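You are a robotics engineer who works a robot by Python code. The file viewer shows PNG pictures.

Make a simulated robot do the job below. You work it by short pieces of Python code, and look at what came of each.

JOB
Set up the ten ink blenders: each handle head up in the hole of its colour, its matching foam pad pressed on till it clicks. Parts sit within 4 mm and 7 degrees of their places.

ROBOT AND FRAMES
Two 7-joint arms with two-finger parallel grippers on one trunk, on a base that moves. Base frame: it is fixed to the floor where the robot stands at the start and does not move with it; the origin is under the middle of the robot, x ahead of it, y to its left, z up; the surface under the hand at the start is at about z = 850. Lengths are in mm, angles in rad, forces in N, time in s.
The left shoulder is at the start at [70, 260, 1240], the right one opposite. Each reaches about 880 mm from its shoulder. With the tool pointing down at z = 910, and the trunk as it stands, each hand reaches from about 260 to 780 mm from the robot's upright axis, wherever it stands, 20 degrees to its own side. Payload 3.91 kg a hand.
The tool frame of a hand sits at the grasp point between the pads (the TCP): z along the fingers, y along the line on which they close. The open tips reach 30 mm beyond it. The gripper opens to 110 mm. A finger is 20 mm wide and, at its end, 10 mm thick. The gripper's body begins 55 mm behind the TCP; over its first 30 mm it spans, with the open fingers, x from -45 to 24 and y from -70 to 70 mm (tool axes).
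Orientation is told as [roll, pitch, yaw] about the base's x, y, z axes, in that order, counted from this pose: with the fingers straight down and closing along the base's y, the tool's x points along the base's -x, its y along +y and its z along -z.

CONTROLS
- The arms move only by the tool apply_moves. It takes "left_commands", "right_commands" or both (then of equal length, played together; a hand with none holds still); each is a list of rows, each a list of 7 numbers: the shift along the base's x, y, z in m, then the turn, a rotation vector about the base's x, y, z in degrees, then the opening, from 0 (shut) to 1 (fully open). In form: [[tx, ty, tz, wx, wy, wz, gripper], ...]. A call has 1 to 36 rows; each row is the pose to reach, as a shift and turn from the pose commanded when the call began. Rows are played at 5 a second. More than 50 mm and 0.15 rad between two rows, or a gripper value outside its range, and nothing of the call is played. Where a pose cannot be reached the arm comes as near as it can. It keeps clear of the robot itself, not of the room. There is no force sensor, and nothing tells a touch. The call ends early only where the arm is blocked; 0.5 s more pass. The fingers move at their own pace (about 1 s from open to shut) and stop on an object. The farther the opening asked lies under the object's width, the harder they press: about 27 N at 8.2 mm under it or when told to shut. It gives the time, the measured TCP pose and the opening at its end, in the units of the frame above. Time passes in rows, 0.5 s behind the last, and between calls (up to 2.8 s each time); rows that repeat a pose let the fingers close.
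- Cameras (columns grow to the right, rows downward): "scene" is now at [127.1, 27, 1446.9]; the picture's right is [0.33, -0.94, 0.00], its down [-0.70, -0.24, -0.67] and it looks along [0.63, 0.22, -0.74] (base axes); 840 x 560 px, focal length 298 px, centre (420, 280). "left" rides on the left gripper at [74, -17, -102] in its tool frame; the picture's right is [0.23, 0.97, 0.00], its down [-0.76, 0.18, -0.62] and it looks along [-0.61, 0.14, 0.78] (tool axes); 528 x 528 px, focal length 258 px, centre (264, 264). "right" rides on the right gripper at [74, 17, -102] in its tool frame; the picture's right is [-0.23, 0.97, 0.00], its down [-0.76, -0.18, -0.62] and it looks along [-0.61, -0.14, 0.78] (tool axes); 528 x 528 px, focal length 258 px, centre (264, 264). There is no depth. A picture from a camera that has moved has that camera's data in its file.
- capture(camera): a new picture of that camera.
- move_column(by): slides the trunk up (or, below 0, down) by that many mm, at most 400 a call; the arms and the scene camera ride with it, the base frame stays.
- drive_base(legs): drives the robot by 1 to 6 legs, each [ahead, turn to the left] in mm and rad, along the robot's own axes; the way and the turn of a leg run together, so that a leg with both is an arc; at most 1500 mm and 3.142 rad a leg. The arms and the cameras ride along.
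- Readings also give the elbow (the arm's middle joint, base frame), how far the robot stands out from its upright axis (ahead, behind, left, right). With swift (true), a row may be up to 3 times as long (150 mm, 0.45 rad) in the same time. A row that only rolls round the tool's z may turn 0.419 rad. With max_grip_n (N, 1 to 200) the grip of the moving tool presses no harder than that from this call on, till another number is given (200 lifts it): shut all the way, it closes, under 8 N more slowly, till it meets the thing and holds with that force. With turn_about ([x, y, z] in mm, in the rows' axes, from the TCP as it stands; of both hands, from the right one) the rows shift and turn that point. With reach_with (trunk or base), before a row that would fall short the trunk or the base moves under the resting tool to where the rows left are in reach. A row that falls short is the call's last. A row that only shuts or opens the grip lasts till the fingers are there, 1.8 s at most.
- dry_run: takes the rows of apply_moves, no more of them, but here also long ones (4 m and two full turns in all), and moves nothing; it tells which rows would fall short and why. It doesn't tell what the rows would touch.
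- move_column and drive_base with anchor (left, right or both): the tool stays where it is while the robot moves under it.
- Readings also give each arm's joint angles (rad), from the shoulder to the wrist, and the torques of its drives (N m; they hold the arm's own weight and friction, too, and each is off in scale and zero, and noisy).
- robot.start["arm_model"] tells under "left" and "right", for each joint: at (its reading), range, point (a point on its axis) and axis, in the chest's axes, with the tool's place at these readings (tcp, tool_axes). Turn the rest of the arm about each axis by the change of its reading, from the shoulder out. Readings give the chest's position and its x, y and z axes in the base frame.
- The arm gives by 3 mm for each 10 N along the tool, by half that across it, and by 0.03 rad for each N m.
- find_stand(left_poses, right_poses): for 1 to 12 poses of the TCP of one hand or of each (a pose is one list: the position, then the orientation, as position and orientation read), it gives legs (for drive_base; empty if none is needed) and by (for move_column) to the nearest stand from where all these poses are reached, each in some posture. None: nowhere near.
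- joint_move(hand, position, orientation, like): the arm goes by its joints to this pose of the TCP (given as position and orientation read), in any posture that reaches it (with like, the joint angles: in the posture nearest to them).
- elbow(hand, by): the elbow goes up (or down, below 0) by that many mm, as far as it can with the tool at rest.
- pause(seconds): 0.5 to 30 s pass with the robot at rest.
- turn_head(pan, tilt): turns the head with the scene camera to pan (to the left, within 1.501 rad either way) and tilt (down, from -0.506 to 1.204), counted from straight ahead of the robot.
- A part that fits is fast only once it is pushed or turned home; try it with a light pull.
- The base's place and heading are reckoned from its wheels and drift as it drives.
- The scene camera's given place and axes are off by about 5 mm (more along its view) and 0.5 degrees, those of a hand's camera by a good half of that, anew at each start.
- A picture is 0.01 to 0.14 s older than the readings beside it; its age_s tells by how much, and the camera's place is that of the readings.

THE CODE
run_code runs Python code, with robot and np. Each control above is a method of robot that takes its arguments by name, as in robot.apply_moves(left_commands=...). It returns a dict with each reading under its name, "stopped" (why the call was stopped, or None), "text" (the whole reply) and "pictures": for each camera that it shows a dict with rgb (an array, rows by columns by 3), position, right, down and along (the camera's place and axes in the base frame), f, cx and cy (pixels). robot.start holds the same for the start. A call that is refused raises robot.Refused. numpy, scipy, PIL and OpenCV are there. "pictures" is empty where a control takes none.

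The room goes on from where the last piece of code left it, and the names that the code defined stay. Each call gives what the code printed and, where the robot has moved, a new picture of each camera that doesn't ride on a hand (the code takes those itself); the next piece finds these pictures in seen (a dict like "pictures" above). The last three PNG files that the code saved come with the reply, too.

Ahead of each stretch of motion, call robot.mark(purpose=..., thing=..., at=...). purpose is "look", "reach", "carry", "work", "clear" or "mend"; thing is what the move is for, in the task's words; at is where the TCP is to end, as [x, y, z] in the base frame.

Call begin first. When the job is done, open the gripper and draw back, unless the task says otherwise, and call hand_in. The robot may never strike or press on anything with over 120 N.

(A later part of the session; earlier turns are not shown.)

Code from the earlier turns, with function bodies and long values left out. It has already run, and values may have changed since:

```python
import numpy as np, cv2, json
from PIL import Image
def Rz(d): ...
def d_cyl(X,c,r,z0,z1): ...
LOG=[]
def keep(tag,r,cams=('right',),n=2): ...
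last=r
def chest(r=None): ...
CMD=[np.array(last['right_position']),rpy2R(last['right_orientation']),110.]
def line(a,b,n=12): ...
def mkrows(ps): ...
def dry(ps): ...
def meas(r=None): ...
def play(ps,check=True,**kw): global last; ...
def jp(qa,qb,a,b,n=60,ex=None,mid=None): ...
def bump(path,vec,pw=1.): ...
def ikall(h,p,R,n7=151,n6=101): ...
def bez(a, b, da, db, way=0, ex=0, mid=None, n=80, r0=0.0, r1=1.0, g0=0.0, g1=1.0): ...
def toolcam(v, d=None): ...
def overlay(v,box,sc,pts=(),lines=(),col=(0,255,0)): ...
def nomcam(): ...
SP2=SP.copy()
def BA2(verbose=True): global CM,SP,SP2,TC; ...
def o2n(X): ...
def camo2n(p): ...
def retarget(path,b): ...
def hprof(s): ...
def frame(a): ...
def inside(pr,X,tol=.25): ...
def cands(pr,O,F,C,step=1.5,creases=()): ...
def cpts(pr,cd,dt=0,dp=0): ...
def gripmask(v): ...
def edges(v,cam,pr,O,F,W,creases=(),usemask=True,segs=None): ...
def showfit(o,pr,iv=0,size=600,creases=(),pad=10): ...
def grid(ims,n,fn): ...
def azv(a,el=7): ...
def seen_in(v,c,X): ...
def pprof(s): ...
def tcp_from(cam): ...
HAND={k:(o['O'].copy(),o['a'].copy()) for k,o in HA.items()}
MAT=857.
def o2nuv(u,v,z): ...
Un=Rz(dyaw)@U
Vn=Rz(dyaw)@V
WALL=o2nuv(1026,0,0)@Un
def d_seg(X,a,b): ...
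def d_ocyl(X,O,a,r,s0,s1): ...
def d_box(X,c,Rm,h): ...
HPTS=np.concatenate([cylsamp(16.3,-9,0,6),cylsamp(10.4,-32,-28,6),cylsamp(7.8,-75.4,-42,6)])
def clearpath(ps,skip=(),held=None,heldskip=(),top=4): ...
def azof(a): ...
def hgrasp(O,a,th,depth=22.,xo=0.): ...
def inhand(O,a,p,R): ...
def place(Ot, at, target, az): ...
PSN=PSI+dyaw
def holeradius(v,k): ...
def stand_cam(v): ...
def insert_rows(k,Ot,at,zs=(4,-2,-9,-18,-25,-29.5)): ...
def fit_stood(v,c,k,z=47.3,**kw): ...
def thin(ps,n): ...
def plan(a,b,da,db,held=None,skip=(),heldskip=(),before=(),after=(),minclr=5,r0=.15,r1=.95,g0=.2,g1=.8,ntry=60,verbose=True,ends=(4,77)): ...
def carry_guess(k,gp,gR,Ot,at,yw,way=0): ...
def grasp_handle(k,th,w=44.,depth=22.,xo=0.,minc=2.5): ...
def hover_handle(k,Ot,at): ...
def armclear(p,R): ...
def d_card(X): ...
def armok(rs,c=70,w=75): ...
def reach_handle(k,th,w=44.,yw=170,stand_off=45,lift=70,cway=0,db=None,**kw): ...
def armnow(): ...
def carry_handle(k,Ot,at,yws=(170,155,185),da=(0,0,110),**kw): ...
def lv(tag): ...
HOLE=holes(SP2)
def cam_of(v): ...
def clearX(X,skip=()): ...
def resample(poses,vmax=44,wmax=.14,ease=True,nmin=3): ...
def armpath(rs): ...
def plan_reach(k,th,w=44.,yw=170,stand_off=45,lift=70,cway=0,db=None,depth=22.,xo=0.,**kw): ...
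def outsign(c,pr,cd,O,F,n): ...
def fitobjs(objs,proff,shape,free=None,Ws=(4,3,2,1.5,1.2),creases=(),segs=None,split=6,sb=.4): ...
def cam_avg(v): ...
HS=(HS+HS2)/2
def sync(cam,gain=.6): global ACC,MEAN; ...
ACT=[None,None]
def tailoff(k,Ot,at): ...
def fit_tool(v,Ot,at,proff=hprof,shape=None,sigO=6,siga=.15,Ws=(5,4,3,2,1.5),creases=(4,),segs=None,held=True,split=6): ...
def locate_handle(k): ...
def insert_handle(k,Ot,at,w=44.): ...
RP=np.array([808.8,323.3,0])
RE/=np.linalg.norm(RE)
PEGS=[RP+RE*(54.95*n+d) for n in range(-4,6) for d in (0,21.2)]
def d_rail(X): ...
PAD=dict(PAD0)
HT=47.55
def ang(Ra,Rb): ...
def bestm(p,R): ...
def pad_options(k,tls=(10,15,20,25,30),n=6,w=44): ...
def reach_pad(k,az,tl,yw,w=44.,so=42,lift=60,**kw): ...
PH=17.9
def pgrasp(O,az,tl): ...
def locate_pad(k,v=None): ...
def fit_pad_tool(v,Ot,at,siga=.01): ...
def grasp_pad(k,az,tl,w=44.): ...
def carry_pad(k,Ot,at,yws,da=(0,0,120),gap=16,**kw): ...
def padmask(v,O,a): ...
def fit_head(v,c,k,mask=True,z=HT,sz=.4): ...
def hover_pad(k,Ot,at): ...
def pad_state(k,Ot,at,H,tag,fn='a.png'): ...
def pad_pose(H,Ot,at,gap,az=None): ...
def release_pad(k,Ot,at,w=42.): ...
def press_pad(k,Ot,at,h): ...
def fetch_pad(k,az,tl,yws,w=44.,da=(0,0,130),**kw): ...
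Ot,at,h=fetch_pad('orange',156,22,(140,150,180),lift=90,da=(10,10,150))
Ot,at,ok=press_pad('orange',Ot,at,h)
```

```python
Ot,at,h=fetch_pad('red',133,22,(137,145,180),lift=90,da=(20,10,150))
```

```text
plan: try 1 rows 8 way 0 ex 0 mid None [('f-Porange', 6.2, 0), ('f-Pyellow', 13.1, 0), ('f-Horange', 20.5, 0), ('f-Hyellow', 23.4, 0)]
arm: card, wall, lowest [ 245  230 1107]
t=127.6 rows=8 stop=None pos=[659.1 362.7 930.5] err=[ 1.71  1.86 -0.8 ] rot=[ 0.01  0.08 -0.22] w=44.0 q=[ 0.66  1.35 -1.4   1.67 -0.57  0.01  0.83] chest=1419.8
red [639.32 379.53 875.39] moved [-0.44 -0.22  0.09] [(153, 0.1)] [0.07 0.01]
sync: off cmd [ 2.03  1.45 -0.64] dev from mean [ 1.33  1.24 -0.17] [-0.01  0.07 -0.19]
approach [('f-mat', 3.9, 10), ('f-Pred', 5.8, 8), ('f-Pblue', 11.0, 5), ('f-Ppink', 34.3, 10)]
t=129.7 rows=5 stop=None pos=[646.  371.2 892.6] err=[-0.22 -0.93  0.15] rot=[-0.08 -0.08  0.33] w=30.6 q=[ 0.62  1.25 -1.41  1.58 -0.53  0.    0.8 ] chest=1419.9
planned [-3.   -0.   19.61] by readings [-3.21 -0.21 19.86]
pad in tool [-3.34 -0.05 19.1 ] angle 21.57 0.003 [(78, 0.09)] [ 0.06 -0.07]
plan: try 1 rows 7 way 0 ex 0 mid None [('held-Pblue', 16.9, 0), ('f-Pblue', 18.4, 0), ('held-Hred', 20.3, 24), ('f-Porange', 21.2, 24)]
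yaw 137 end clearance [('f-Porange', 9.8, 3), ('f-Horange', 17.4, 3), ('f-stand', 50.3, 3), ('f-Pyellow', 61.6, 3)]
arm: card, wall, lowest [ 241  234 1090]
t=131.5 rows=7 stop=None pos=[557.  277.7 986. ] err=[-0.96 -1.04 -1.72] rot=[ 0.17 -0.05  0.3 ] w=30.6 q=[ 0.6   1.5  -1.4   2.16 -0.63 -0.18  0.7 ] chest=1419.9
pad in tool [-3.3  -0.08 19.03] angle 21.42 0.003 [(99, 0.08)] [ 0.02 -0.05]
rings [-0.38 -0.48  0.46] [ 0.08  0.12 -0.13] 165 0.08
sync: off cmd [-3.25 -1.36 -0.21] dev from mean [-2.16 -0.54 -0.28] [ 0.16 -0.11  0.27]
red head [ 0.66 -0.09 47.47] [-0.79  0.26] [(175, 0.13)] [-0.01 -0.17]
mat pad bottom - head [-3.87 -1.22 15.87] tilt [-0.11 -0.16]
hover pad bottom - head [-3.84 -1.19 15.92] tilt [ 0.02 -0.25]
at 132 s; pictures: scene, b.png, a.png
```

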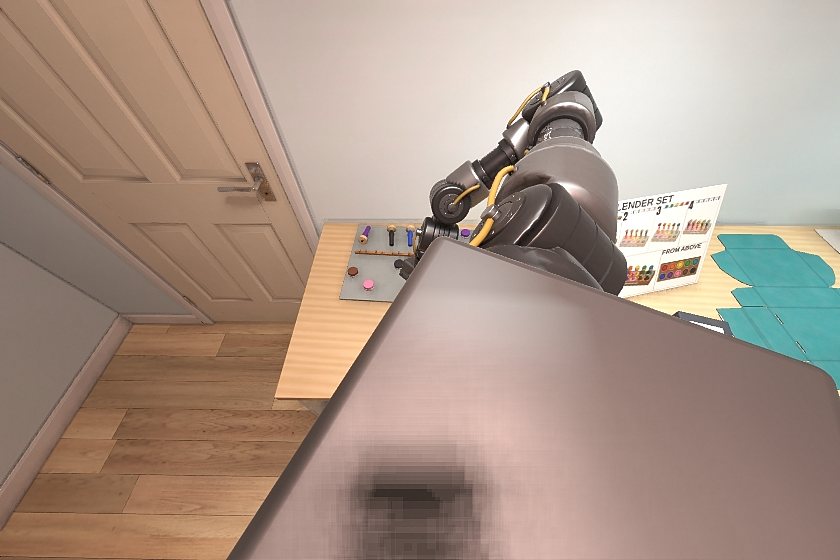

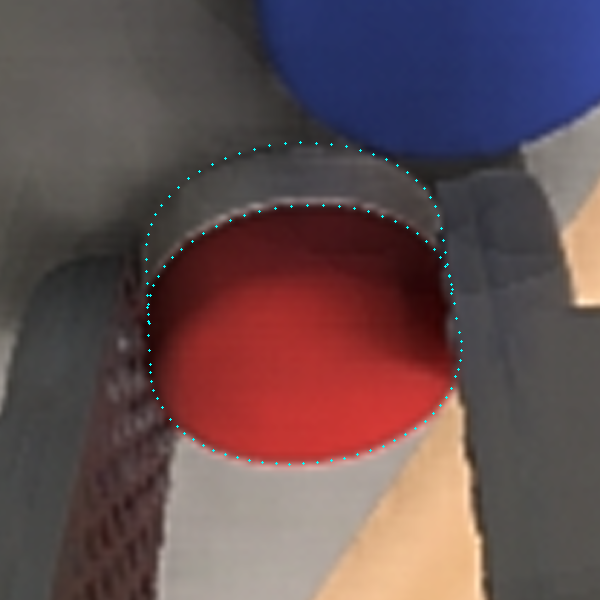

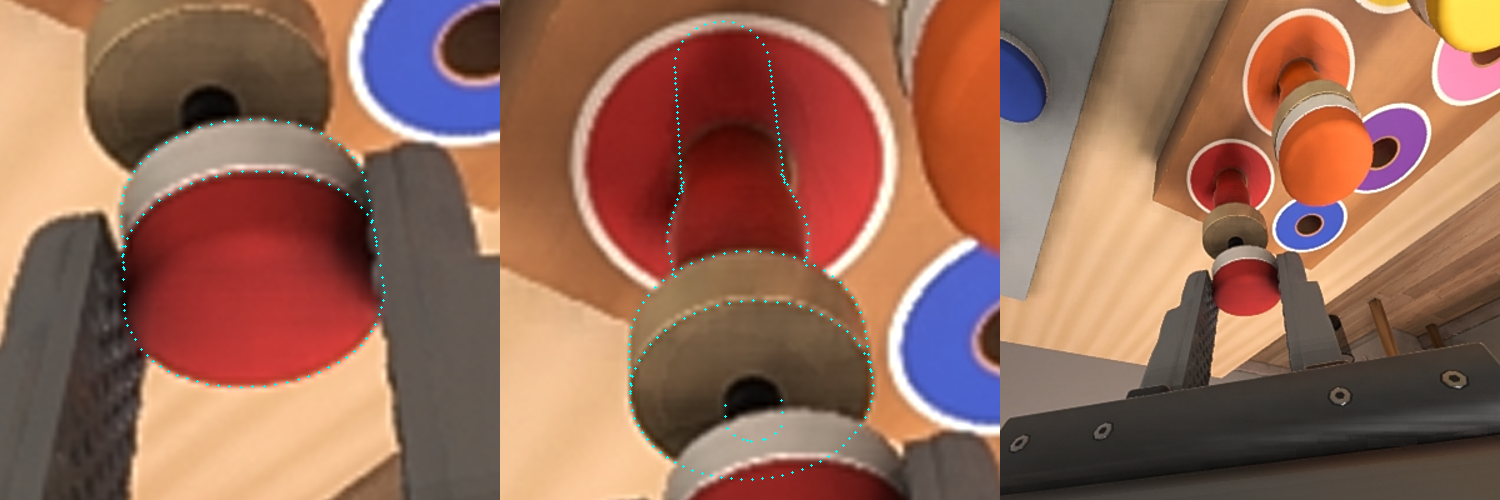

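```python
def finish_pad(k,Ot,at,h):
    e=ACT[0]+ACT[1]@(Ot-at*PH)-h['O']
    if np.linalg.norm(e[:2])>2.3:
        H=np.r_[h['O'][:2],HOLE[k][2]+HT];play([pad_pose(H,Ot,at,g) for g in (12,9)])
        v=keep('nearp '+k,last)['right'];sync(stand_cam(v));e=ACT[0]+ACT[1]@(Ot-at*PH)-h['O'];print('pad over stud',e)
        if np.linalg.norm(e[:2])>2: raise RuntimeError('off')
        GAPS[:]=(6.5,3,-.5,-4,-7,-7)
    else: GAPS[:]=(10,6,3,-.5,-4,-7,-7)
    Ot,at,ok=press_pad(k,Ot,at,h);print('holds',ok)
    if ok: release_pad(k,Ot,at)
    return Ot,at,ok
GAPS=[]
def press_pad(k,Ot,at,h):
    H=h['O'].copy();H[2]=HOLE[k][2]+HT
    robot.mark(purpose='work',thing=k+' foam pad',at=pad_pose(H,Ot,at,0)[0].tolist())
    play([pad_pose(H,Ot,at,g) for g in GAPS])
    v,c,o,g,im1=pad_state(k,Ot,at,H,'press',None)
    if g[2]>1.0:
        Image.fromarray(im1).save('a.png');raise RuntimeError('pad not flush')
    play([pad_pose(H,Ot,at,g) for g in (-1,3.5,5.5)])
    v,c,o,g,im2=pad_state(k,Ot,at,H,'pull',None)
    h2=fit_head(v,c,k,padmask(v,o['O'],o['a']),z=HT+g[2]-1,sz=4);grid([im1,im2],2,'a.png')
    q=tcp_from(c);gap=(q[0]+q[1]@(o['O']-o['a']*PH)-h2['O'])[2]
    cc=np.corrcoef(im1[280:430,270:390].astype(float).ravel(),im2[280:430,270:390].astype(float).ravel())[0,1]
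    print('lifted',g[2].round(1),'gap to head',gap.round(2),'joint looks the same',cc.round(3))
    return o['O'],o['a'],(abs(gap)<1.5 and g[2]>3.5 and cc>.9)
Ot,at,ok=finish_pad('red',Ot,at,h)
```

```text
t=132.2 rows=2 stop=None pos=[560.9 280.4 982.5] err=[2.35 1.75 1.8 ] rot=[0.21 0.01 0.33] w=30.6 q=[ 0.59  1.49 -1.4   2.13 -0.62 -0.17  0.69] chest=1419.8
rings [ 0.28  0.6  -0.56] [-0.03  0.06  0.01] 167 0.08
sync: off cmd [0.47 0.35 0.93] dev from mean [-0.72  0.03  0.68] [ 0.21 -0.03  0.4 ]
pad over stud [ 0.46  0.42 10.03]
t=133.5 rows=6 stop=None pos=[559.  280.  970.5] err=[0.45 1.36 5.8 ] rot=[ 0.14 -0.02 -0.04] w=30.6 q=[ 0.57  1.47 -1.4   2.1  -0.59 -0.18  0.68] chest=1419.8
pad in tool [-3.7  -0.14 19.61] angle 21.12 0.008 [(99, 0.13)] [-0.03 -0.22]
rings [0.7  1.   0.42] [ 0.09  0.07 -0.07] 160 0.07
tcp-cmd [-0.89  0.32  6.73] pad bottom over the seated head [-1.34  0.85 -0.64] tilt [ 0.1  -0.54] torques [4.07, 11.15, 1.05, -0.15, -0.31, -0.62, 0.02]
t=135.1 rows=3 stop=None pos=[559.9 277.2 976.5] err=[ 1.35 -1.44 -0.7 ] rot=[ 0.2  -0.12 -0.14] w=30.6 q=[ 0.58  1.48 -1.4   2.12 -0.6  -0.18  0.69] chest=1419.4
pad in tool [-3.44 -0.12 19.33] angle 20.75 0.005 [(98, 0.15)] [-0.01 -0.21]
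rings [ 1.12  0.45 -0.55] [ 0.    0.09 -0.06] 163 0.1
tcp-cmd [-0.59 -0.88 -0.05] pad bottom over the seated head [-0.83 -0.53  5.24] tilt [ 0.44 -0.55] torques [6.51, 13.83, 3.05, 2.78, -0.14, 0.28, 0.09]
red head [-0.3  -0.54 52.81] [0.28 0.01] [(92, 0.1)] [ 0.1  -0.11]
lifted 5.2 gap to head -0.02 joint looks the same 0.988
holds True
t=137.0 rows=3 stop=None pos=[558.1 279.1 969.8] err=[ 0.26  0.44 -1.23] rot=[ 0.06  0.15 -0.47] w=41.7 q=[ 0.57  1.47 -1.4   2.11 -0.6  -0.2   0.7 ] chest=1419.4
rings [0.76 0.46 1.  ] [ 0.04  0.03 -0.04] 160 0.09
red pad top rests at [ 0.22 -1.05  0.35] [ 0.27 -0.21] [(179, 0.17)]
sync: off cmd [-0.24 -0.71 -0.23] dev from mean [-0.59 -0.61  0.16] [ 0.08  0.1  -0.31]
at 137 s; pictures: scene, a.png, b.png
```

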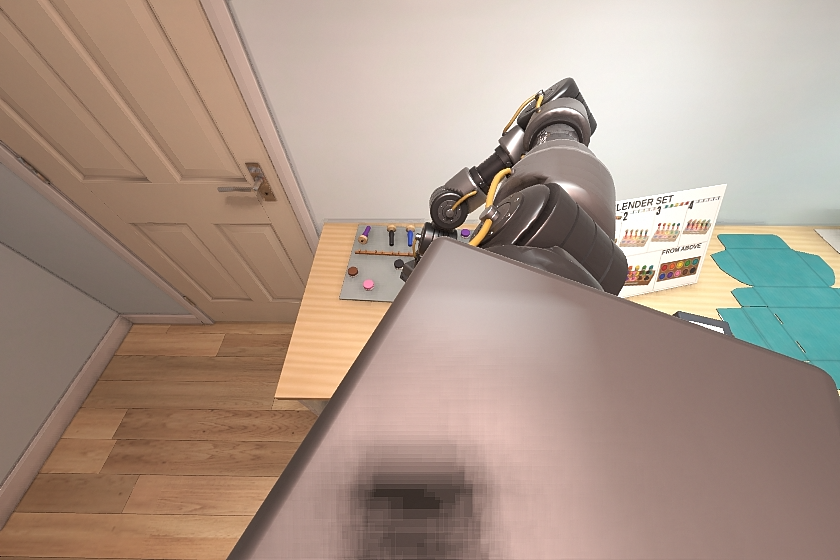

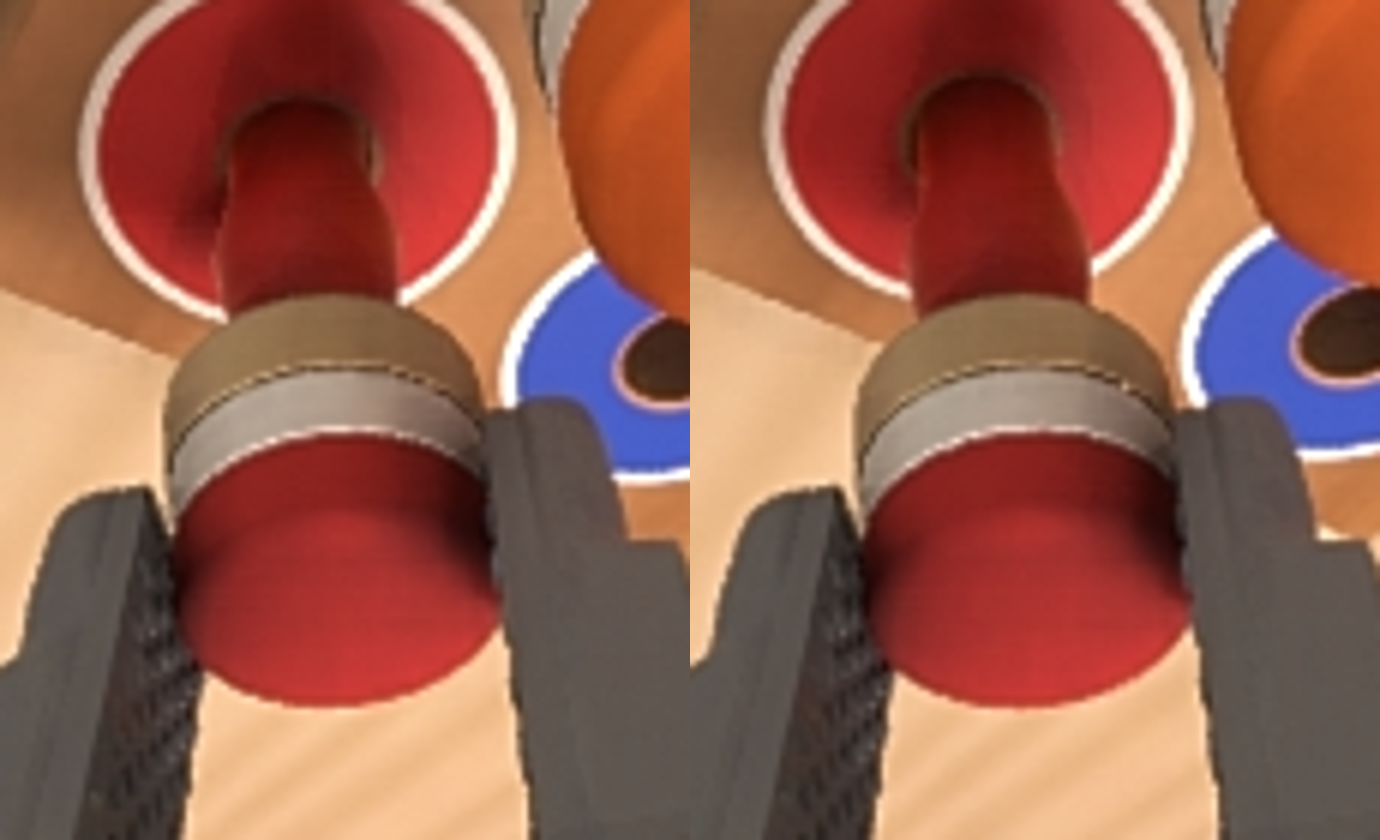

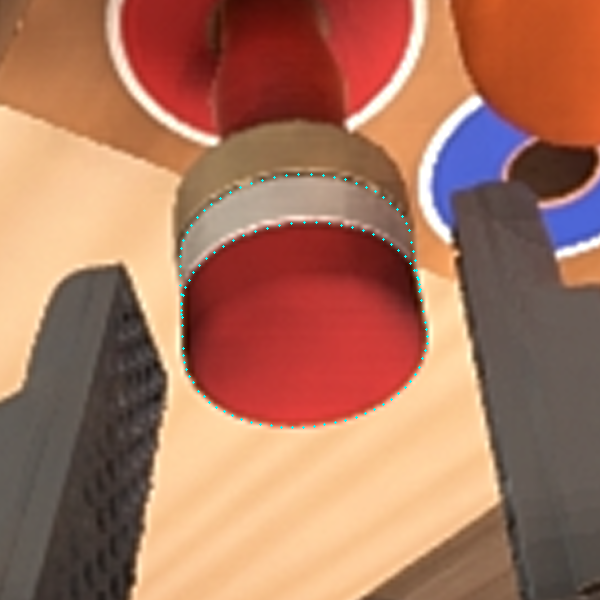

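```python
def clearX(X,skip=()):
    D={'wall':(WALL-X@Un).min(),'mat':X[:,2].min()-MAT}
    Y=X[X@Vn<-180]
    if len(Y): D['card']=d_card(Y).min()
    X=X[X[:,2]<1000]
    if len(X):
        D['stand']=d_box(X,np.r_[SP2[:2],SP2[2]-20],Rz(np.degrees(SP2[3])),np.array([66,152,20])).min()
        D['rail']=d_rail(X)
        for k,(O,a) in HAND.items(): D['H'+k]=min(d_ocyl(X,O,a,16.3,-10,0).min(),d_ocyl(X,O,a,10.4,-42,0).min(),d_ocyl(X,O,a,7.8,-75.5,0).min(),d_ocyl(X,O,a,4,0,5.5).min())
        for k,O in PAD.items(): D['P'+k]=d_cyl(X,O,15.8,O[2]-18,O[2]).min()
    return {k:v for k,v in D.items() if k not in skip}
def place_table(k,Ot_,at_,yws=(150,165,172,180,188,195,210),z=47):
    s=[]
    for yw in yws:
        hp,hR=place(Ot_,at_,HOLE[k]+[0,0,z],PSN+yw);cl=clearpath([(hp,hR,42)],top=1)[0]
        s.append(f'{yw}: {bestm(hp,hR)[0]:.2f}/{bestm(hp+[0,0,39],hR)[0]:.2f} {cl[0]} {cl[1]}')
    print('      ',' | '.join(s))
for k in ['purple','brown']:
  O,a=HAND[k]
  for th in (48,44,40,35):
    gp,gR=hgrasp(O,a,th);print(k,th,round(bestm(gp,gR)[0],2),round(bestm(gp-45*gR[:,2],gR)[0],2),clearpath(line((gp-45*gR[:,2],gR,44),(gp,gR,44),6),('mat','H'+k),top=3))
    place_table(k,*inhand(O,a,gp,gR))
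for k in ['blue','black']:
  for th in (45,40):
    O,a=HAND['purple'];gp,gR=hgrasp(O,a,th);print(k,th);place_table(k,*inhand(O,a,gp,gR),yws=(120,140,165,180,195,215,235))
```

```text
purple 48 0.86 0.78 [('f-rail', 15.9, 4), ('b-Pbrown', 33.0, 5), ('b-rail', 44.8, 6)]
       150: 0.46/0.26 f-Porange 8.1 | 165: 0.51/0.39 f-Porange 13.2 | 172: 0.51/0.41 f-Porange 16.4 | 180: 0.53/0.42 f-Pred 20.6 | 188: 0.53/0.43 f-Porange 16.6 | 195: 0.55/0.44 f-Porange 13.3 | 210: 0.46/0.37 f-Porange 8.2
purple 44 0.87 0.78 [('f-rail', 17.9, 4), ('b-Pbrown', 38.8, 5), ('b-rail', 47.7, 6)]
       150: 0.50/0.29 f-Porange 5.1 | 165: 0.56/0.45 f-Porange 10.3 | 172: 0.57/0.47 f-Porange 13.2 | 180: 0.59/0.48 f-Pred 17.8 | 188: 0.59/0.49 f-Porange 13.4 | 195: 0.55/0.40 f-Porange 10.4 | 210: 0.48/0.40 f-Porange 5.2
purple 40 0.87 0.79 [('f-rail', 19.7, 4), ('b-Pbrown', 44.3, 6), ('b-rail', 50.6, 6)]
       150: 0.56/0.33 f-Porange 2.1 | 165: 0.62/0.51 f-Porange 6.9 | 172: 0.63/0.52 f-Porange 10.2 | 180: 0.64/0.53 f-Pyellow 15.0 | 188: 0.64/0.55 f-Porange 10.4 | 195: 0.52/0.49 f-Porange 7.1 | 210: 0.46/0.35 f-Porange 2.1
purple 35 0.86 0.78 [('f-rail', 21.8, 3), ('b-Pbrown', 51.3, 6), ('f-Hblack', 53.3, 6)]
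       150: 0.63/0.34 f-Porange -0.9 | 165: 0.68/0.57 f-Porange 2.8 | 172: 0.70/0.59 f-Porange 6.2 | 180: 0.72/0.61 b-Pyellow 10.9 | 188: 0.62/0.56 f-Porange 6.4 | 195: 0.54/0.44 f-Porange 3.0 | 210: 0.45/0.38 f-Porange -0.8
brown 48 0.29 0.14 [('b-Porange', -0.5, 0), ('b-Horange', 9.3, 0), ('b-stand', 20.8, 5)]
       150: 0.49/0.40 f-Pgreen 8.0 | 165: 0.51/0.41 f-Pgreen 13.2 | 172: 0.17/0.41 f-Pgreen 16.4 | 180: 0.51/0.40 f-Pyellow 20.5 | 188: 0.51/0.40 f-Pgreen 16.5 | 195: 0.51/0.25 f-Pgreen 13.3 | 210: 0.43/0.27 f-Pgreen 8.2
brown 44 0.33 0.18 [('b-Porange', 9.6, 2), ('b-Horange', 19.7, 0), ('b-stand', 26.0, 5)]
       150: 0.40/0.45 f-Pgreen 5.1 | 165: 0.11/0.46 f-Pgreen 10.3 | 172: 0.30/0.46 f-Pgreen 13.2 | 180: 0.57/0.46 f-Pyellow 17.8 | 188: 0.56/0.46 f-Pgreen 13.4 | 195: 0.55/0.45 f-Pgreen 10.4 | 210: 0.51/0.41 f-Pgreen 5.2
brown 40 0.36 0.22 [('b-Porange', 20.4, 0), ('b-Pyellow', 28.9, 0), ('b-Horange', 29.9, 0)]
       150: 0.00/0.51 f-Pgreen 2.0 | 165: 0.62/0.52 f-Pgreen 6.9 | 172: 0.63/0.52 f-Pgreen 10.1 | 180: 0.63/0.44 f-Pteal 14.9 | 188: 0.63/0.52 f-Pgreen 10.4 | 195: 0.62/0.47 f-Pgreen 7.0 | 210: 0.49/0.36 f-Pgreen 2.1
brown 35 0.39 0.25 [('b-Pyellow', 30.9, 2), ('b-Porange', 32.6, 0), ('b-Hyellow', 34.4, 2)]
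       150: 0.55/0.58 f-Pgreen -0.9 | 165: 0.70/0.59 f-Pgreen 2.8 | 172: 0.71/0.59 f-Pgreen 6.2 | 180: 0.71/0.40 b-Pteal 10.8 | 188: 0.64/0.59 f-Pgreen 6.4 | 195: 0.58/0.50 f-Pgreen 2.9 | 210: 0.43/0.37 f-Pgreen -0.8
blue 45
       120: 0.40/0.27 f-Pred 0.9 | 140: 0.49/0.37 f-Pred 1.1 | 165: 0.58/0.47 f-Pred 11.1 | 180: 0.62/0.52 f-Pred 18.5 | 195: 0.56/0.52 f-Pred 11.2 | 215: 0.44/0.39 f-Pred 3.8 | 235: 0.34/0.31 f-Pred -0.5
blue 40
       120: 0.43/0.25 b-Pyellow -0.9 | 140: 0.55/0.43 f-Pred -1.7 | 165: 0.65/0.54 f-Pred 6.9 | 180: 0.65/0.58 f-Porange 15.0 | 195: 0.57/0.49 f-Pred 7.1 | 215: 0.42/0.39 f-Pred 1.7 | 235: 0.32/0.28 f-Pred -1.8
black 45
       120: 0.26/0.51 f-Pteal 0.9 | 140: 0.46/0.52 f-Pteal 1.1 | 165: 0.42/0.50 f-Pteal 11.1 | 180: 0.24/0.48 f-Pgreen 18.5 | 195: 0.37/0.46 f-Pteal 11.2 | 215: 0.49/0.39 f-Pteal 3.8 | 235: 0.40/0.10 f-Pteal -0.5
black 40
       120: 0.46/0.00 f-Pteal 0.8 | 140: 0.15/0.59 f-Pteal -1.7 | 165: 0.64/0.57 f-Pteal 6.9 | 180: 0.61/0.56 f-Pteal 15.0 | 195: 0.64/0.52 f-Pteal 7.1 | 215: 0.51/0.38 f-Pteal 1.7 | 235: 0.27/0.19 f-Pteal -1.8
at 137 s; pictures: none, as the robot has not moved
```

```python
r=robot.capture(camera='right');Image.fromarray(r['pictures']['right']['rgb']).resize((1056,1056)).save('a.png')
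```

```text
at 137 s; pictures: a.png
```

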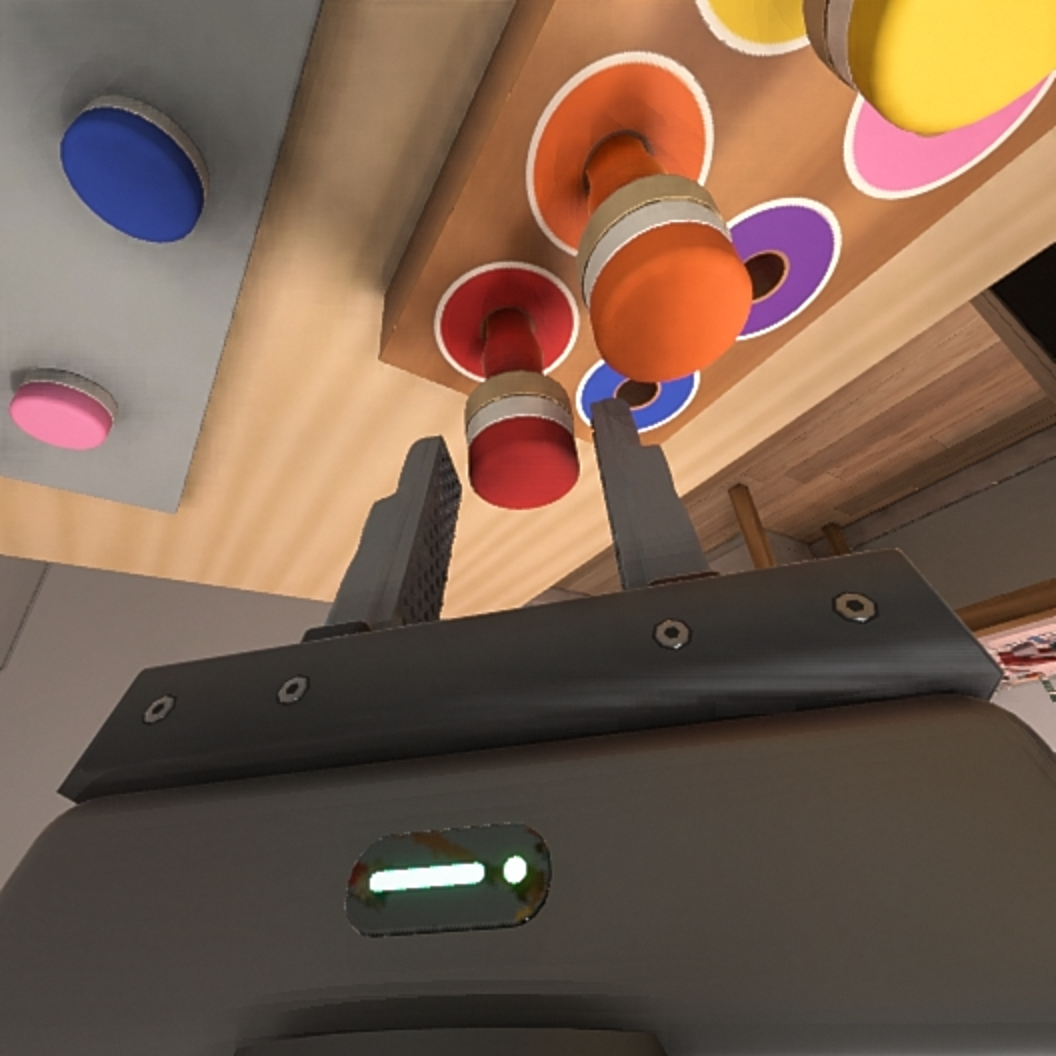

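```python
v=[v for v in LOG if v['tag']=='up' and v['cam']=='scene'][0]
Image.fromarray(np.clip(v['rgb'],0,255).astype(np.uint8)).resize((1680,1120),Image.LANCZOS).save('a.png')
print(Un,Vn,WALL,MAT,PSN)
for k,(O,a) in HAND.items(): print('H',k,round(O@Un),round(O@Vn),round(azof(a)-PSN))
for k,O in PAD.items(): print('P',k,round(O@Un),round(O@Vn))
for k,O in HOLE.items(): print('hole',k,round(O@Un),round(O@Vn))
print(RP@Un,RP@Vn,RE,[ (round(g@Un),round(g@Vn)) for g in PEGS])
print(chest())
```

```text
[0.96 0.27 0.  ] [-0.27  0.96  0.  ] 1025.1307902310468 857.0 15.602412028429773
H purple 919 308 -189
H pink 827 -176 -27
H brown 773 8 137
H blue 983 148 2
H black 983 214 4
H red 605 125 -16
H orange 606 67 -16
H yellow 606 10 -16
H green 606 -48 -16
H teal 606 -106 -16
P blue 718 146
P purple 965 -45
P pink 741 268
P brown 791 323
P black 824 179
P teal 606 -106
P green 606 -48
P yellow 605 10
P orange 605 68
P red 605 125
hole red 605 125
hole orange 605 68
hole yellow 605 10
hole green 606 -48
hole teal 606 -106
hole blue 543 125
hole purple 543 67
hole pink 544 10
hole brown 544 -48
hole black 544 -106
865.9516137498242 93.85165232469396 [ 0.21 -0.98  0.  ] [(878, 313), (877, 292), (875, 258), (874, 237), (872, 204), (871, 182), (869, 149), (868, 128), (866, 94), (865, 73), (863, 39), (862, 18), (860, -16), (859, -37), (857, -71), (856, -92), (854, -126), (852, -147), (851, -180), (849, -202)]
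(array([ 100.9,   82.5, 1419.4]), array([[ 0.18, -0.98,  0.  ],
       [ 0.98,  0.18,  0.  ],
       [-0.  ,  0.  ,  1.  ]]))
at 137 s; pictures: a.png
```

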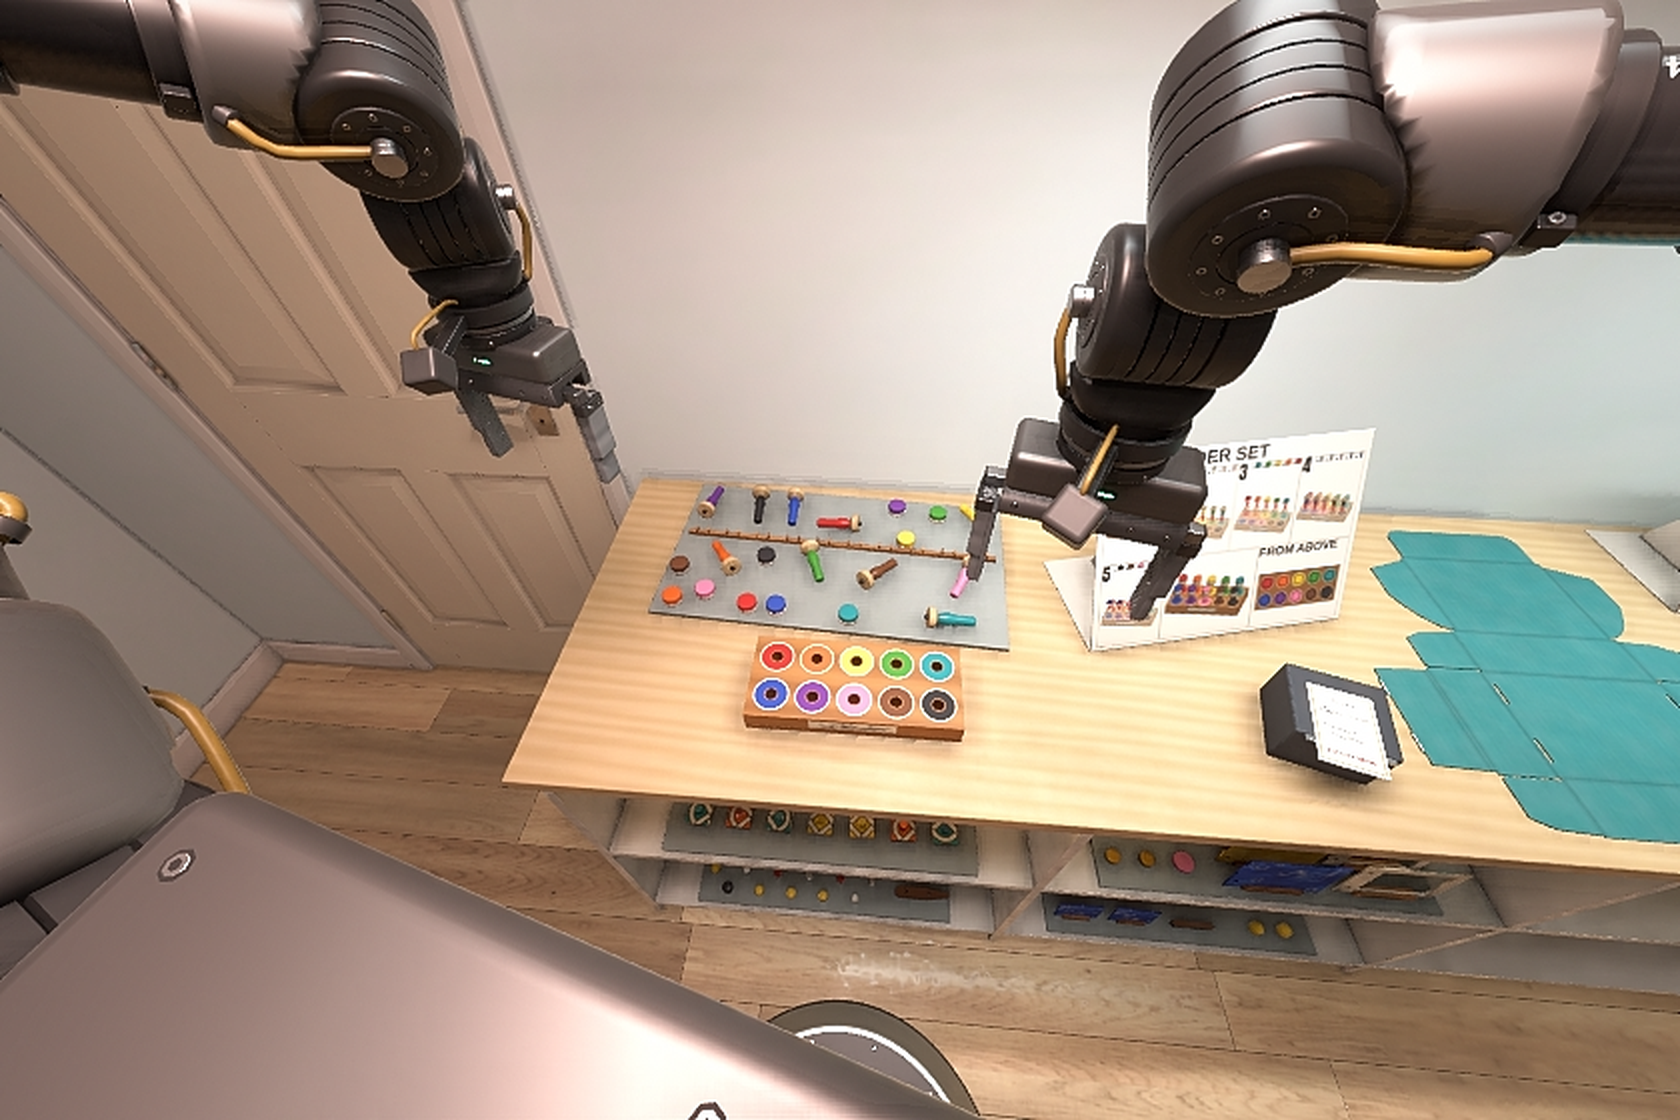

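```python
k='purple';th=46
O,a=HAND[k];gp,gR=hgrasp(O,a,th);Ot,at=inhand(O,a,gp,gR)
print(clearpath(line((gp-45*gR[:,2],gR,44),(gp,gR,44),6)),bestm(gp,gR))
place_table(k,Ot,at,(172,180,188))
rs,gp=plan_reach(k,th,w=44.,yw=180,stand_off=45,lift=90)
print(armok(rs));print(clearpath(rs[:4],top=5))
for p,R,w in rs: print(p.round(),round(azof(R[:,2])),round(np.degrees(np.arccos(-R[2,2]))),round(w))
```

```text
[('f-mat', 4.7, 6), ('f-Hpurple', 5.7, 6), ('f-rail', 16.9, 2), ('b-Pbrown', 35.8, 5)] (np.float64(0.867705564997677), array([ 0.51,  0.58, -0.64,  0.9 ,  0.13, -1.14, -1.6 ]))
       172: 0.55/0.44 f-Porange 14.8 | 180: 0.55/0.45 f-Pred 19.1 | 188: 0.57/0.46 f-Porange 15.0
plan: try 1 rows 13 way 0 ex 0 mid None [('f-Pred', 5.9, 0), ('f-Porange', 15.4, 0), ('f-Hred', 21.0, 0), ('f-Horange', 25.4, 0)]
[(242, 293, 1168), (291, 269, 1213), (353, 261, 1210), (397, 266, 1063), (391, 266, 1096), (392, 264, 1057), (408, 267, 1036)]
arm: card, wall, lowest [ 242  255 1036]
True
[('f-Pred', 7.2, 0), ('f-Porange', 16.2, 0), ('f-Hred', 23.2, 0), ('f-Horange', 27.3, 0), ('f-Pyellow', 67.0, 0)]
[562. 280. 991.] 152 21 42
[ 581.  300. 1020.] 151 19 42
[ 602.  328. 1028.] 146 12 42
[ 621.  356. 1027.] 127 7 43
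[ 640.  382. 1021.] 57 5 43
[ 658.  408. 1013.] 18 10 43
[ 676.  434. 1003.] 9 16 43
[693. 458. 991.] 6 22 43
[711. 483. 977.] 5 29 44
[728. 506. 962.] 5 36 44
[745. 527. 943.] 6 42 44
[755. 537. 928.] 7 46 44
[759. 539. 921.] 7 46 44
at 137 s; pictures: scene
```

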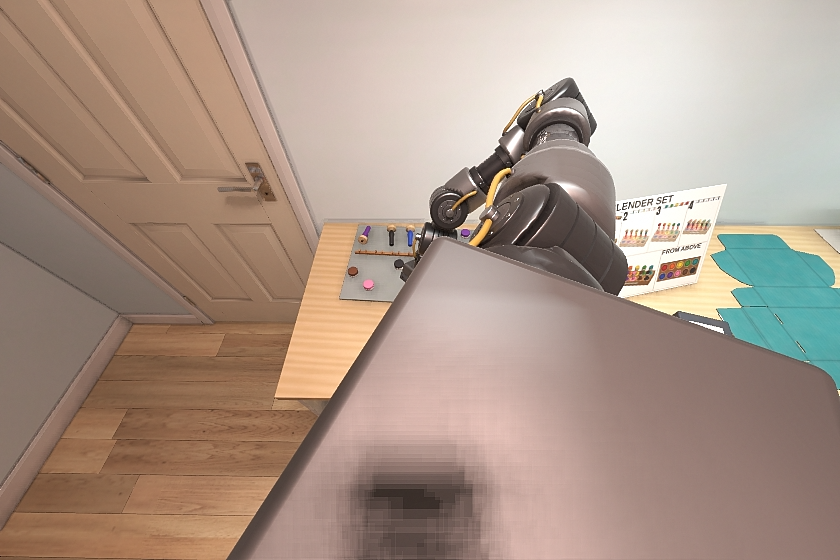

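```python
robot.mark(purpose='reach',thing='purple handle',at=gp.tolist());play(rs)
v=locate_handle('purple')
```

```text
t=140.2 rows=13 stop=None pos=[758.4 539.7 921.2] err=[-0.36  0.96  0.17] rot=[-0.2   0.02 -0.04] w=43.7 q=[ 1.14  0.66 -1.91  0.98 -0.99 -0.78  0.14] chest=1419.4
purple [803.77 544.56 874.5 ] moved [ 1.69  0.61 -0.56] az -173.9 el 7.0 [(298, 0.15)] [ 0.02 -0.53]
sync: off cmd [-1.13  0.35  0.17] dev from mean [-1.31 -0.01  0.24] [-0.26  0.04 -0.04]
at 140 s; pictures: scene, a.png
```

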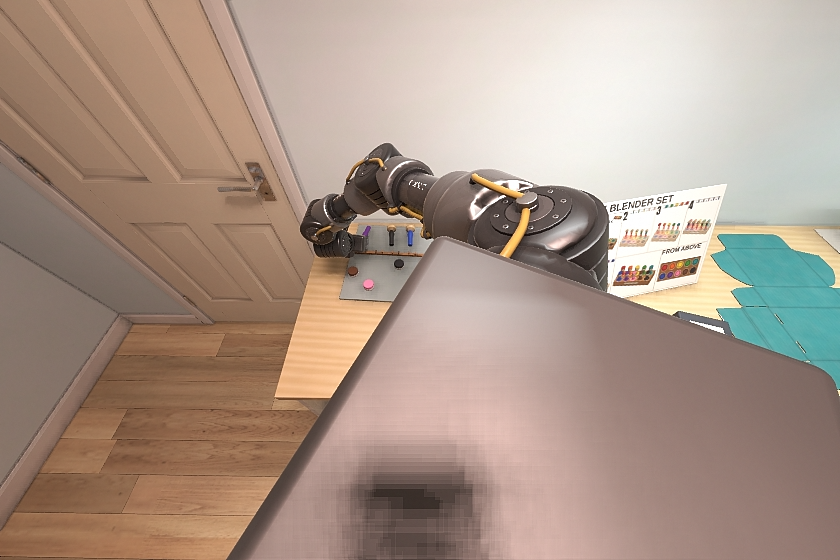

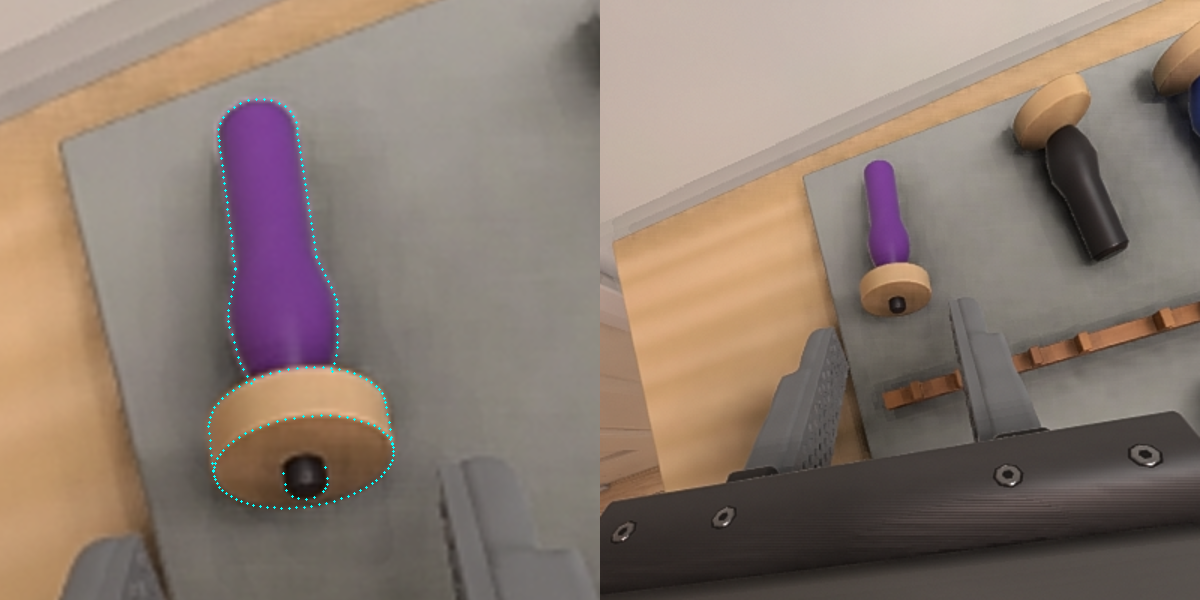

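```python
Ot,at=grasp_handle('purple',46,44.)
carry_handle('purple',Ot,at,(180,175,185),da=(0,0,130))
Ot,at,dif=hover_handle('purple',Ot,at)
```

```text
approach [('f-mat', 4.2, 10), ('f-Hpurple', 5.6, 8), ('f-rail', 16.8, 2), ('b-Pbrown', 36.3, 8)]
t=142.4 rows=5 stop=None pos=[793.7 544.2 889.7] err=[1.13 0.84 0.48] rot=[ 0.29 -0.5  -0.46] w=30.7 q=[ 1.06  0.58 -1.94  0.7  -0.81 -0.64 -0.01] chest=1419.4
in tool: O [-2.48 -0.11 18.78] a [-0.5944, -0.0017, -0.8042] angle 36.47 [(243, 0.13)] [ 0.01 -0.45]
[('held-Pred', 1.2, 19), ('held-Pred', -2.1, 18), ('held-Horange', -0.1, 20), ('held-Horange', 1.9, 20), ('held-Pred', 0.7, 19), ('held-Porange', -0.3, 20), ('held-Horange', -2.1, 19), ('held-Pred', -8.9, 19), ('held-Horange', -0.3, 21), ('held-Pred', -3.6, 18), ('held-Porange', -7.9, 20), ('held-Horange', 0.8, 20)]
[('held-Horange', 1.7, 20), ('held-Pred', -1.8, 18), ('held-Horange', -0.7, 20), ('held-Horange', 1.4, 20), ('held-Pred', 1.1, 18), ('held-Porange', -1.0, 20), ('held-Horange', -2.4, 19), ('held-Pred', -8.8, 19), ('held-Pred', -8.8, 17), ('held-Horange', -0.4, 21), ('held-Pred', -3.1, 18), ('held-Porange', -8.2, 20)]
[('held-Pred', 0.6, 19), ('held-Pred', -2.4, 18), ('held-Horange', 0.6, 20), ('held-Horange', 2.2, 20), ('held-Pred', 0.3, 19), ('held-Horange', 0.3, 20), ('held-Pred', -8.9, 19), ('held-Horange', -0.0, 21), ('held-Pred', -4.1, 18), ('held-Horange', -1.5, 19), ('held-Porange', -7.5, 20), ('held-Horange', 1.1, 20)]
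Traceback (most recent call last):
  File "code95", line 2, in <module>
    carry_handle('purple',Ot,at,(180,175,185),da=(0,0,130))
    ~~~~~~~~~~~~^^^^^^^^^^^^^^^^^^^^^^^^^^^^^^^^^^^^^^^^^^^
  File "code54", line 13, in carry_handle
    raise RuntimeError('no carry')
RuntimeError: no carry
at 142 s; pictures: scene
```

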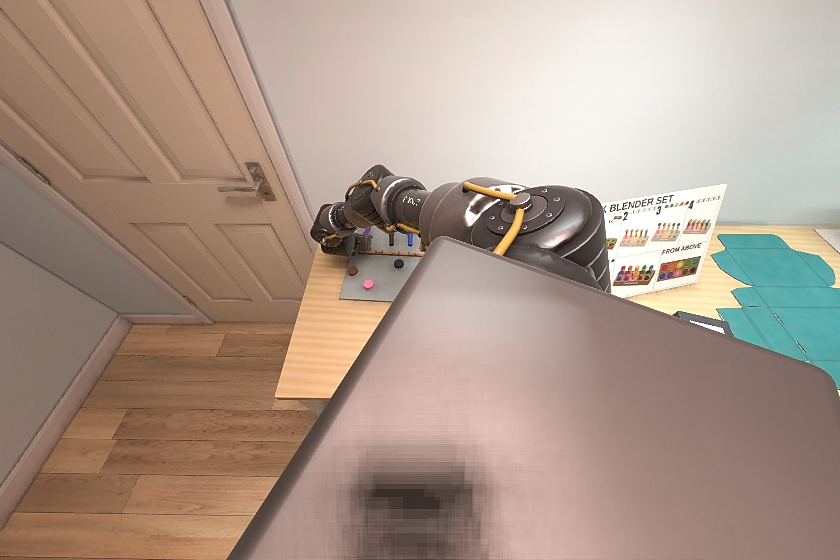

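```python
def plan_carry(k,Ot,at,yw=180,da=(0,0,130),db=(0,0,170),gap=10,minclr=12,endclr=4,zend=39.5,**kw):
    held=HPTS@frame(at).T+Ot
    hp,hR=place(Ot,at,HOLE[k]+[0,0,HS[8]+gap],PSN+yw)
    cl=clearpath(line((hp,hR,44),(hp-[0,0,zend],hR,44),4));print('end clearance',cl)
    if cl[0][1]<endclr: raise RuntimeError('tight end')
    rs=plan(tuple(CMD),(hp,hR,0.),np.array(da),np.array(db),held,after=[(hp-[0,0,zend],hR,0)],r0=.12,minclr=minclr,ends=(8,76),**kw)
    fine=[x for a_,b_ in zip(rs[:-1],rs[1:]) for x in line(a_,b_,3)[1:]]
    print('chords',clearpath(fine,held=held,top=6));print('arm ok',armok(rs))
    for p,R,w in rs: print('  ',p.round(),round(azof(R[:,2])),round(np.degrees(np.arccos(-R[2,2]))),'tail',(p+R@(Ot-at*HS[8])).round())
    return rs,hp-[0,0,zend]
rs,end=plan_carry('purple',Ot,at,180,da=(0,0,130),db=(-25,10,170),r1=.85)
```

```text
end clearance [('f-Pyellow', 18.4, 4), ('f-Pred', 18.6, 4), ('f-Porange', 19.6, 4), ('b-Pyellow', 23.8, 4)]
plan: try 1 rows 15 way 0 ex 0 mid None [('held-Pred', 15.7, 18), ('held-Porange', 22.1, 19), ('held-Hred', 30.9, 17), ('held-Horange', 33.9, 19)]
chords [('held-stand', 9.9, 41), ('held-Pred', 14.2, 31), ('held-Porange', 21.2, 31), ('held-Hred', 29.0, 30), ('held-Horange', 29.7, 33), ('held-rail', 32.5, 0)]
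arm: card, wall, lowest [ 259  241 1035]
arm ok True
   [790. 541. 911.] 6 46 tail [876. 550. 886.]
   [774. 524. 948.] 6 44 tail [859. 533. 920.]
   [752. 500. 977.] 6 37 tail [833. 509. 939.]
   [ 728.  473. 1001.] 6 29 tail [803. 483. 952.]
   [ 703.  446. 1020.] 5 21 tail [771. 455. 961.]
   [ 679.  419. 1035.] 3 13 tail [738. 428. 968.]
   [ 654.  392. 1048.] -7 6 tail [704. 399. 973.]
   [ 630.  365. 1057.] -134 3 tail [669. 370. 976.]
   [ 606.  337. 1064.] -159 11 tail [633. 341. 978.]
   [ 582.  309. 1067.] -163 18 tail [597. 310. 979.]
   [ 558.  279. 1065.] -164 26 tail [560. 279. 975.]
   [ 533.  248. 1053.] -164 34 tail [524. 245. 964.]
   [ 518.  222. 1023.] -164 36 tail [505. 219. 934.]
   [517. 215. 997.] -164 36 tail [504. 212. 908.]
   [518. 214. 989.] -164 36 tail [505. 211. 900.]
at 142 s; pictures: scene
```

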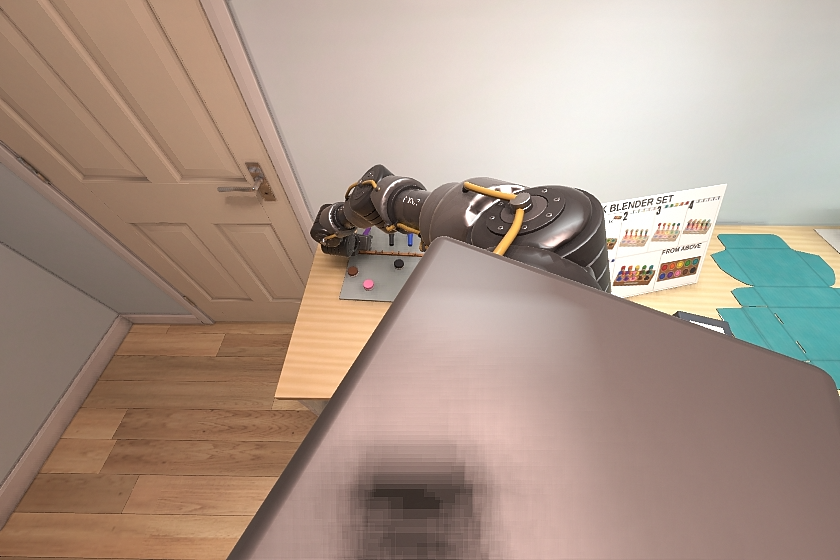

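```python
rs,end=plan_carry('purple',Ot,at,180,da=(0,0,130),db=(-25,10,200),r1=.85,minclr=18)
robot.mark(purpose='carry',thing='purple handle',at=end.tolist());play(rs)
Ot,at,dif=hover_handle('purple',Ot,at)
```

```text
end clearance [('f-Pyellow', 18.4, 4), ('f-Pred', 18.6, 4), ('f-Porange', 19.6, 4), ('b-Pyellow', 23.8, 4)]
plan: try 1 rows 16 way 0 ex 0 mid None [('held-Pred', 27.5, 18), ('held-Porange', 28.6, 19), ('held-Horange', 37.0, 22), ('held-wall', 39.1, 0)]
chords [('held-stand', 9.9, 44), ('held-Pred', 25.0, 33), ('held-Porange', 26.6, 34), ('held-mat', 31.6, 0), ('held-rail', 32.8, 0), ('held-Horange', 34.3, 37)]
arm: card, wall, lowest [ 255  242 1034]
arm ok True
   [790. 541. 910.] 6 46 tail [876. 550. 885.]
   [776. 526. 946.] 6 45 tail [862. 535. 919.]
   [756. 504. 975.] 6 38 tail [838. 514. 940.]
   [ 734.  480. 1001.] 6 31 tail [811. 489. 955.]
   [ 710.  454. 1022.] 5 24 tail [781. 464. 966.]
   [ 687.  429. 1039.] 4 16 tail [749. 437. 975.]
   [ 664.  403. 1053.] -1 9 tail [717. 411. 981.]
   [ 641.  377. 1065.] -48 2 tail [684. 383. 986.]
   [ 618.  351. 1074.] -154 7 tail [651. 356. 990.]
   [ 595.  324. 1079.] -161 14 tail [616. 327. 992.]
   [ 572.  297. 1080.] -163 22 tail [582. 298. 991.]
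   [ 549.  268. 1075.] -164 29 tail [547. 267. 985.]
   [ 527.  239. 1056.] -164 36 tail [515. 236. 967.]
   [ 517.  220. 1021.] -164 36 tail [504. 216. 933.]
   [517. 215. 997.] -164 36 tail [504. 212. 908.]
   [518. 214. 989.] -164 36 tail [505. 211. 900.]
t=146.1 rows=16 stop=None pos=[517.9 213.4 987.6] err=[-0.1  -1.08 -1.05] rot=[ 0.08 -0.13 -0.27] w=30.7 q=[ 1.09  1.42 -1.96  2.07 -0.77  0.2   0.02] chest=1421.5
in tool: O [-2.43 -0.09 18.75] a [-0.5859, 0.0014, -0.8104] angle 35.86 [(203, 0.13)] [ 0.  -0.3]
rings [-0.06  0.48 -0.06] [ 0.01  0.08 -0.1 ] 157 0.14
mat head [ 0.09  0.1  84.92] tail [0.23 0.25 9.64] tilt [-0.1  -0.11]
hover head [ 0.15  0.1  84.92] tail [-0.54  0.25  9.63] tilt [ 0.52 -0.12]
sync: off cmd [ 0.08  0.04 -0.33] dev from mean [-0.62  0.03 -0.17] [ 0.11 -0.1  -0.19]
tail differs 0.77
at 146 s; pictures: scene, a.png
```

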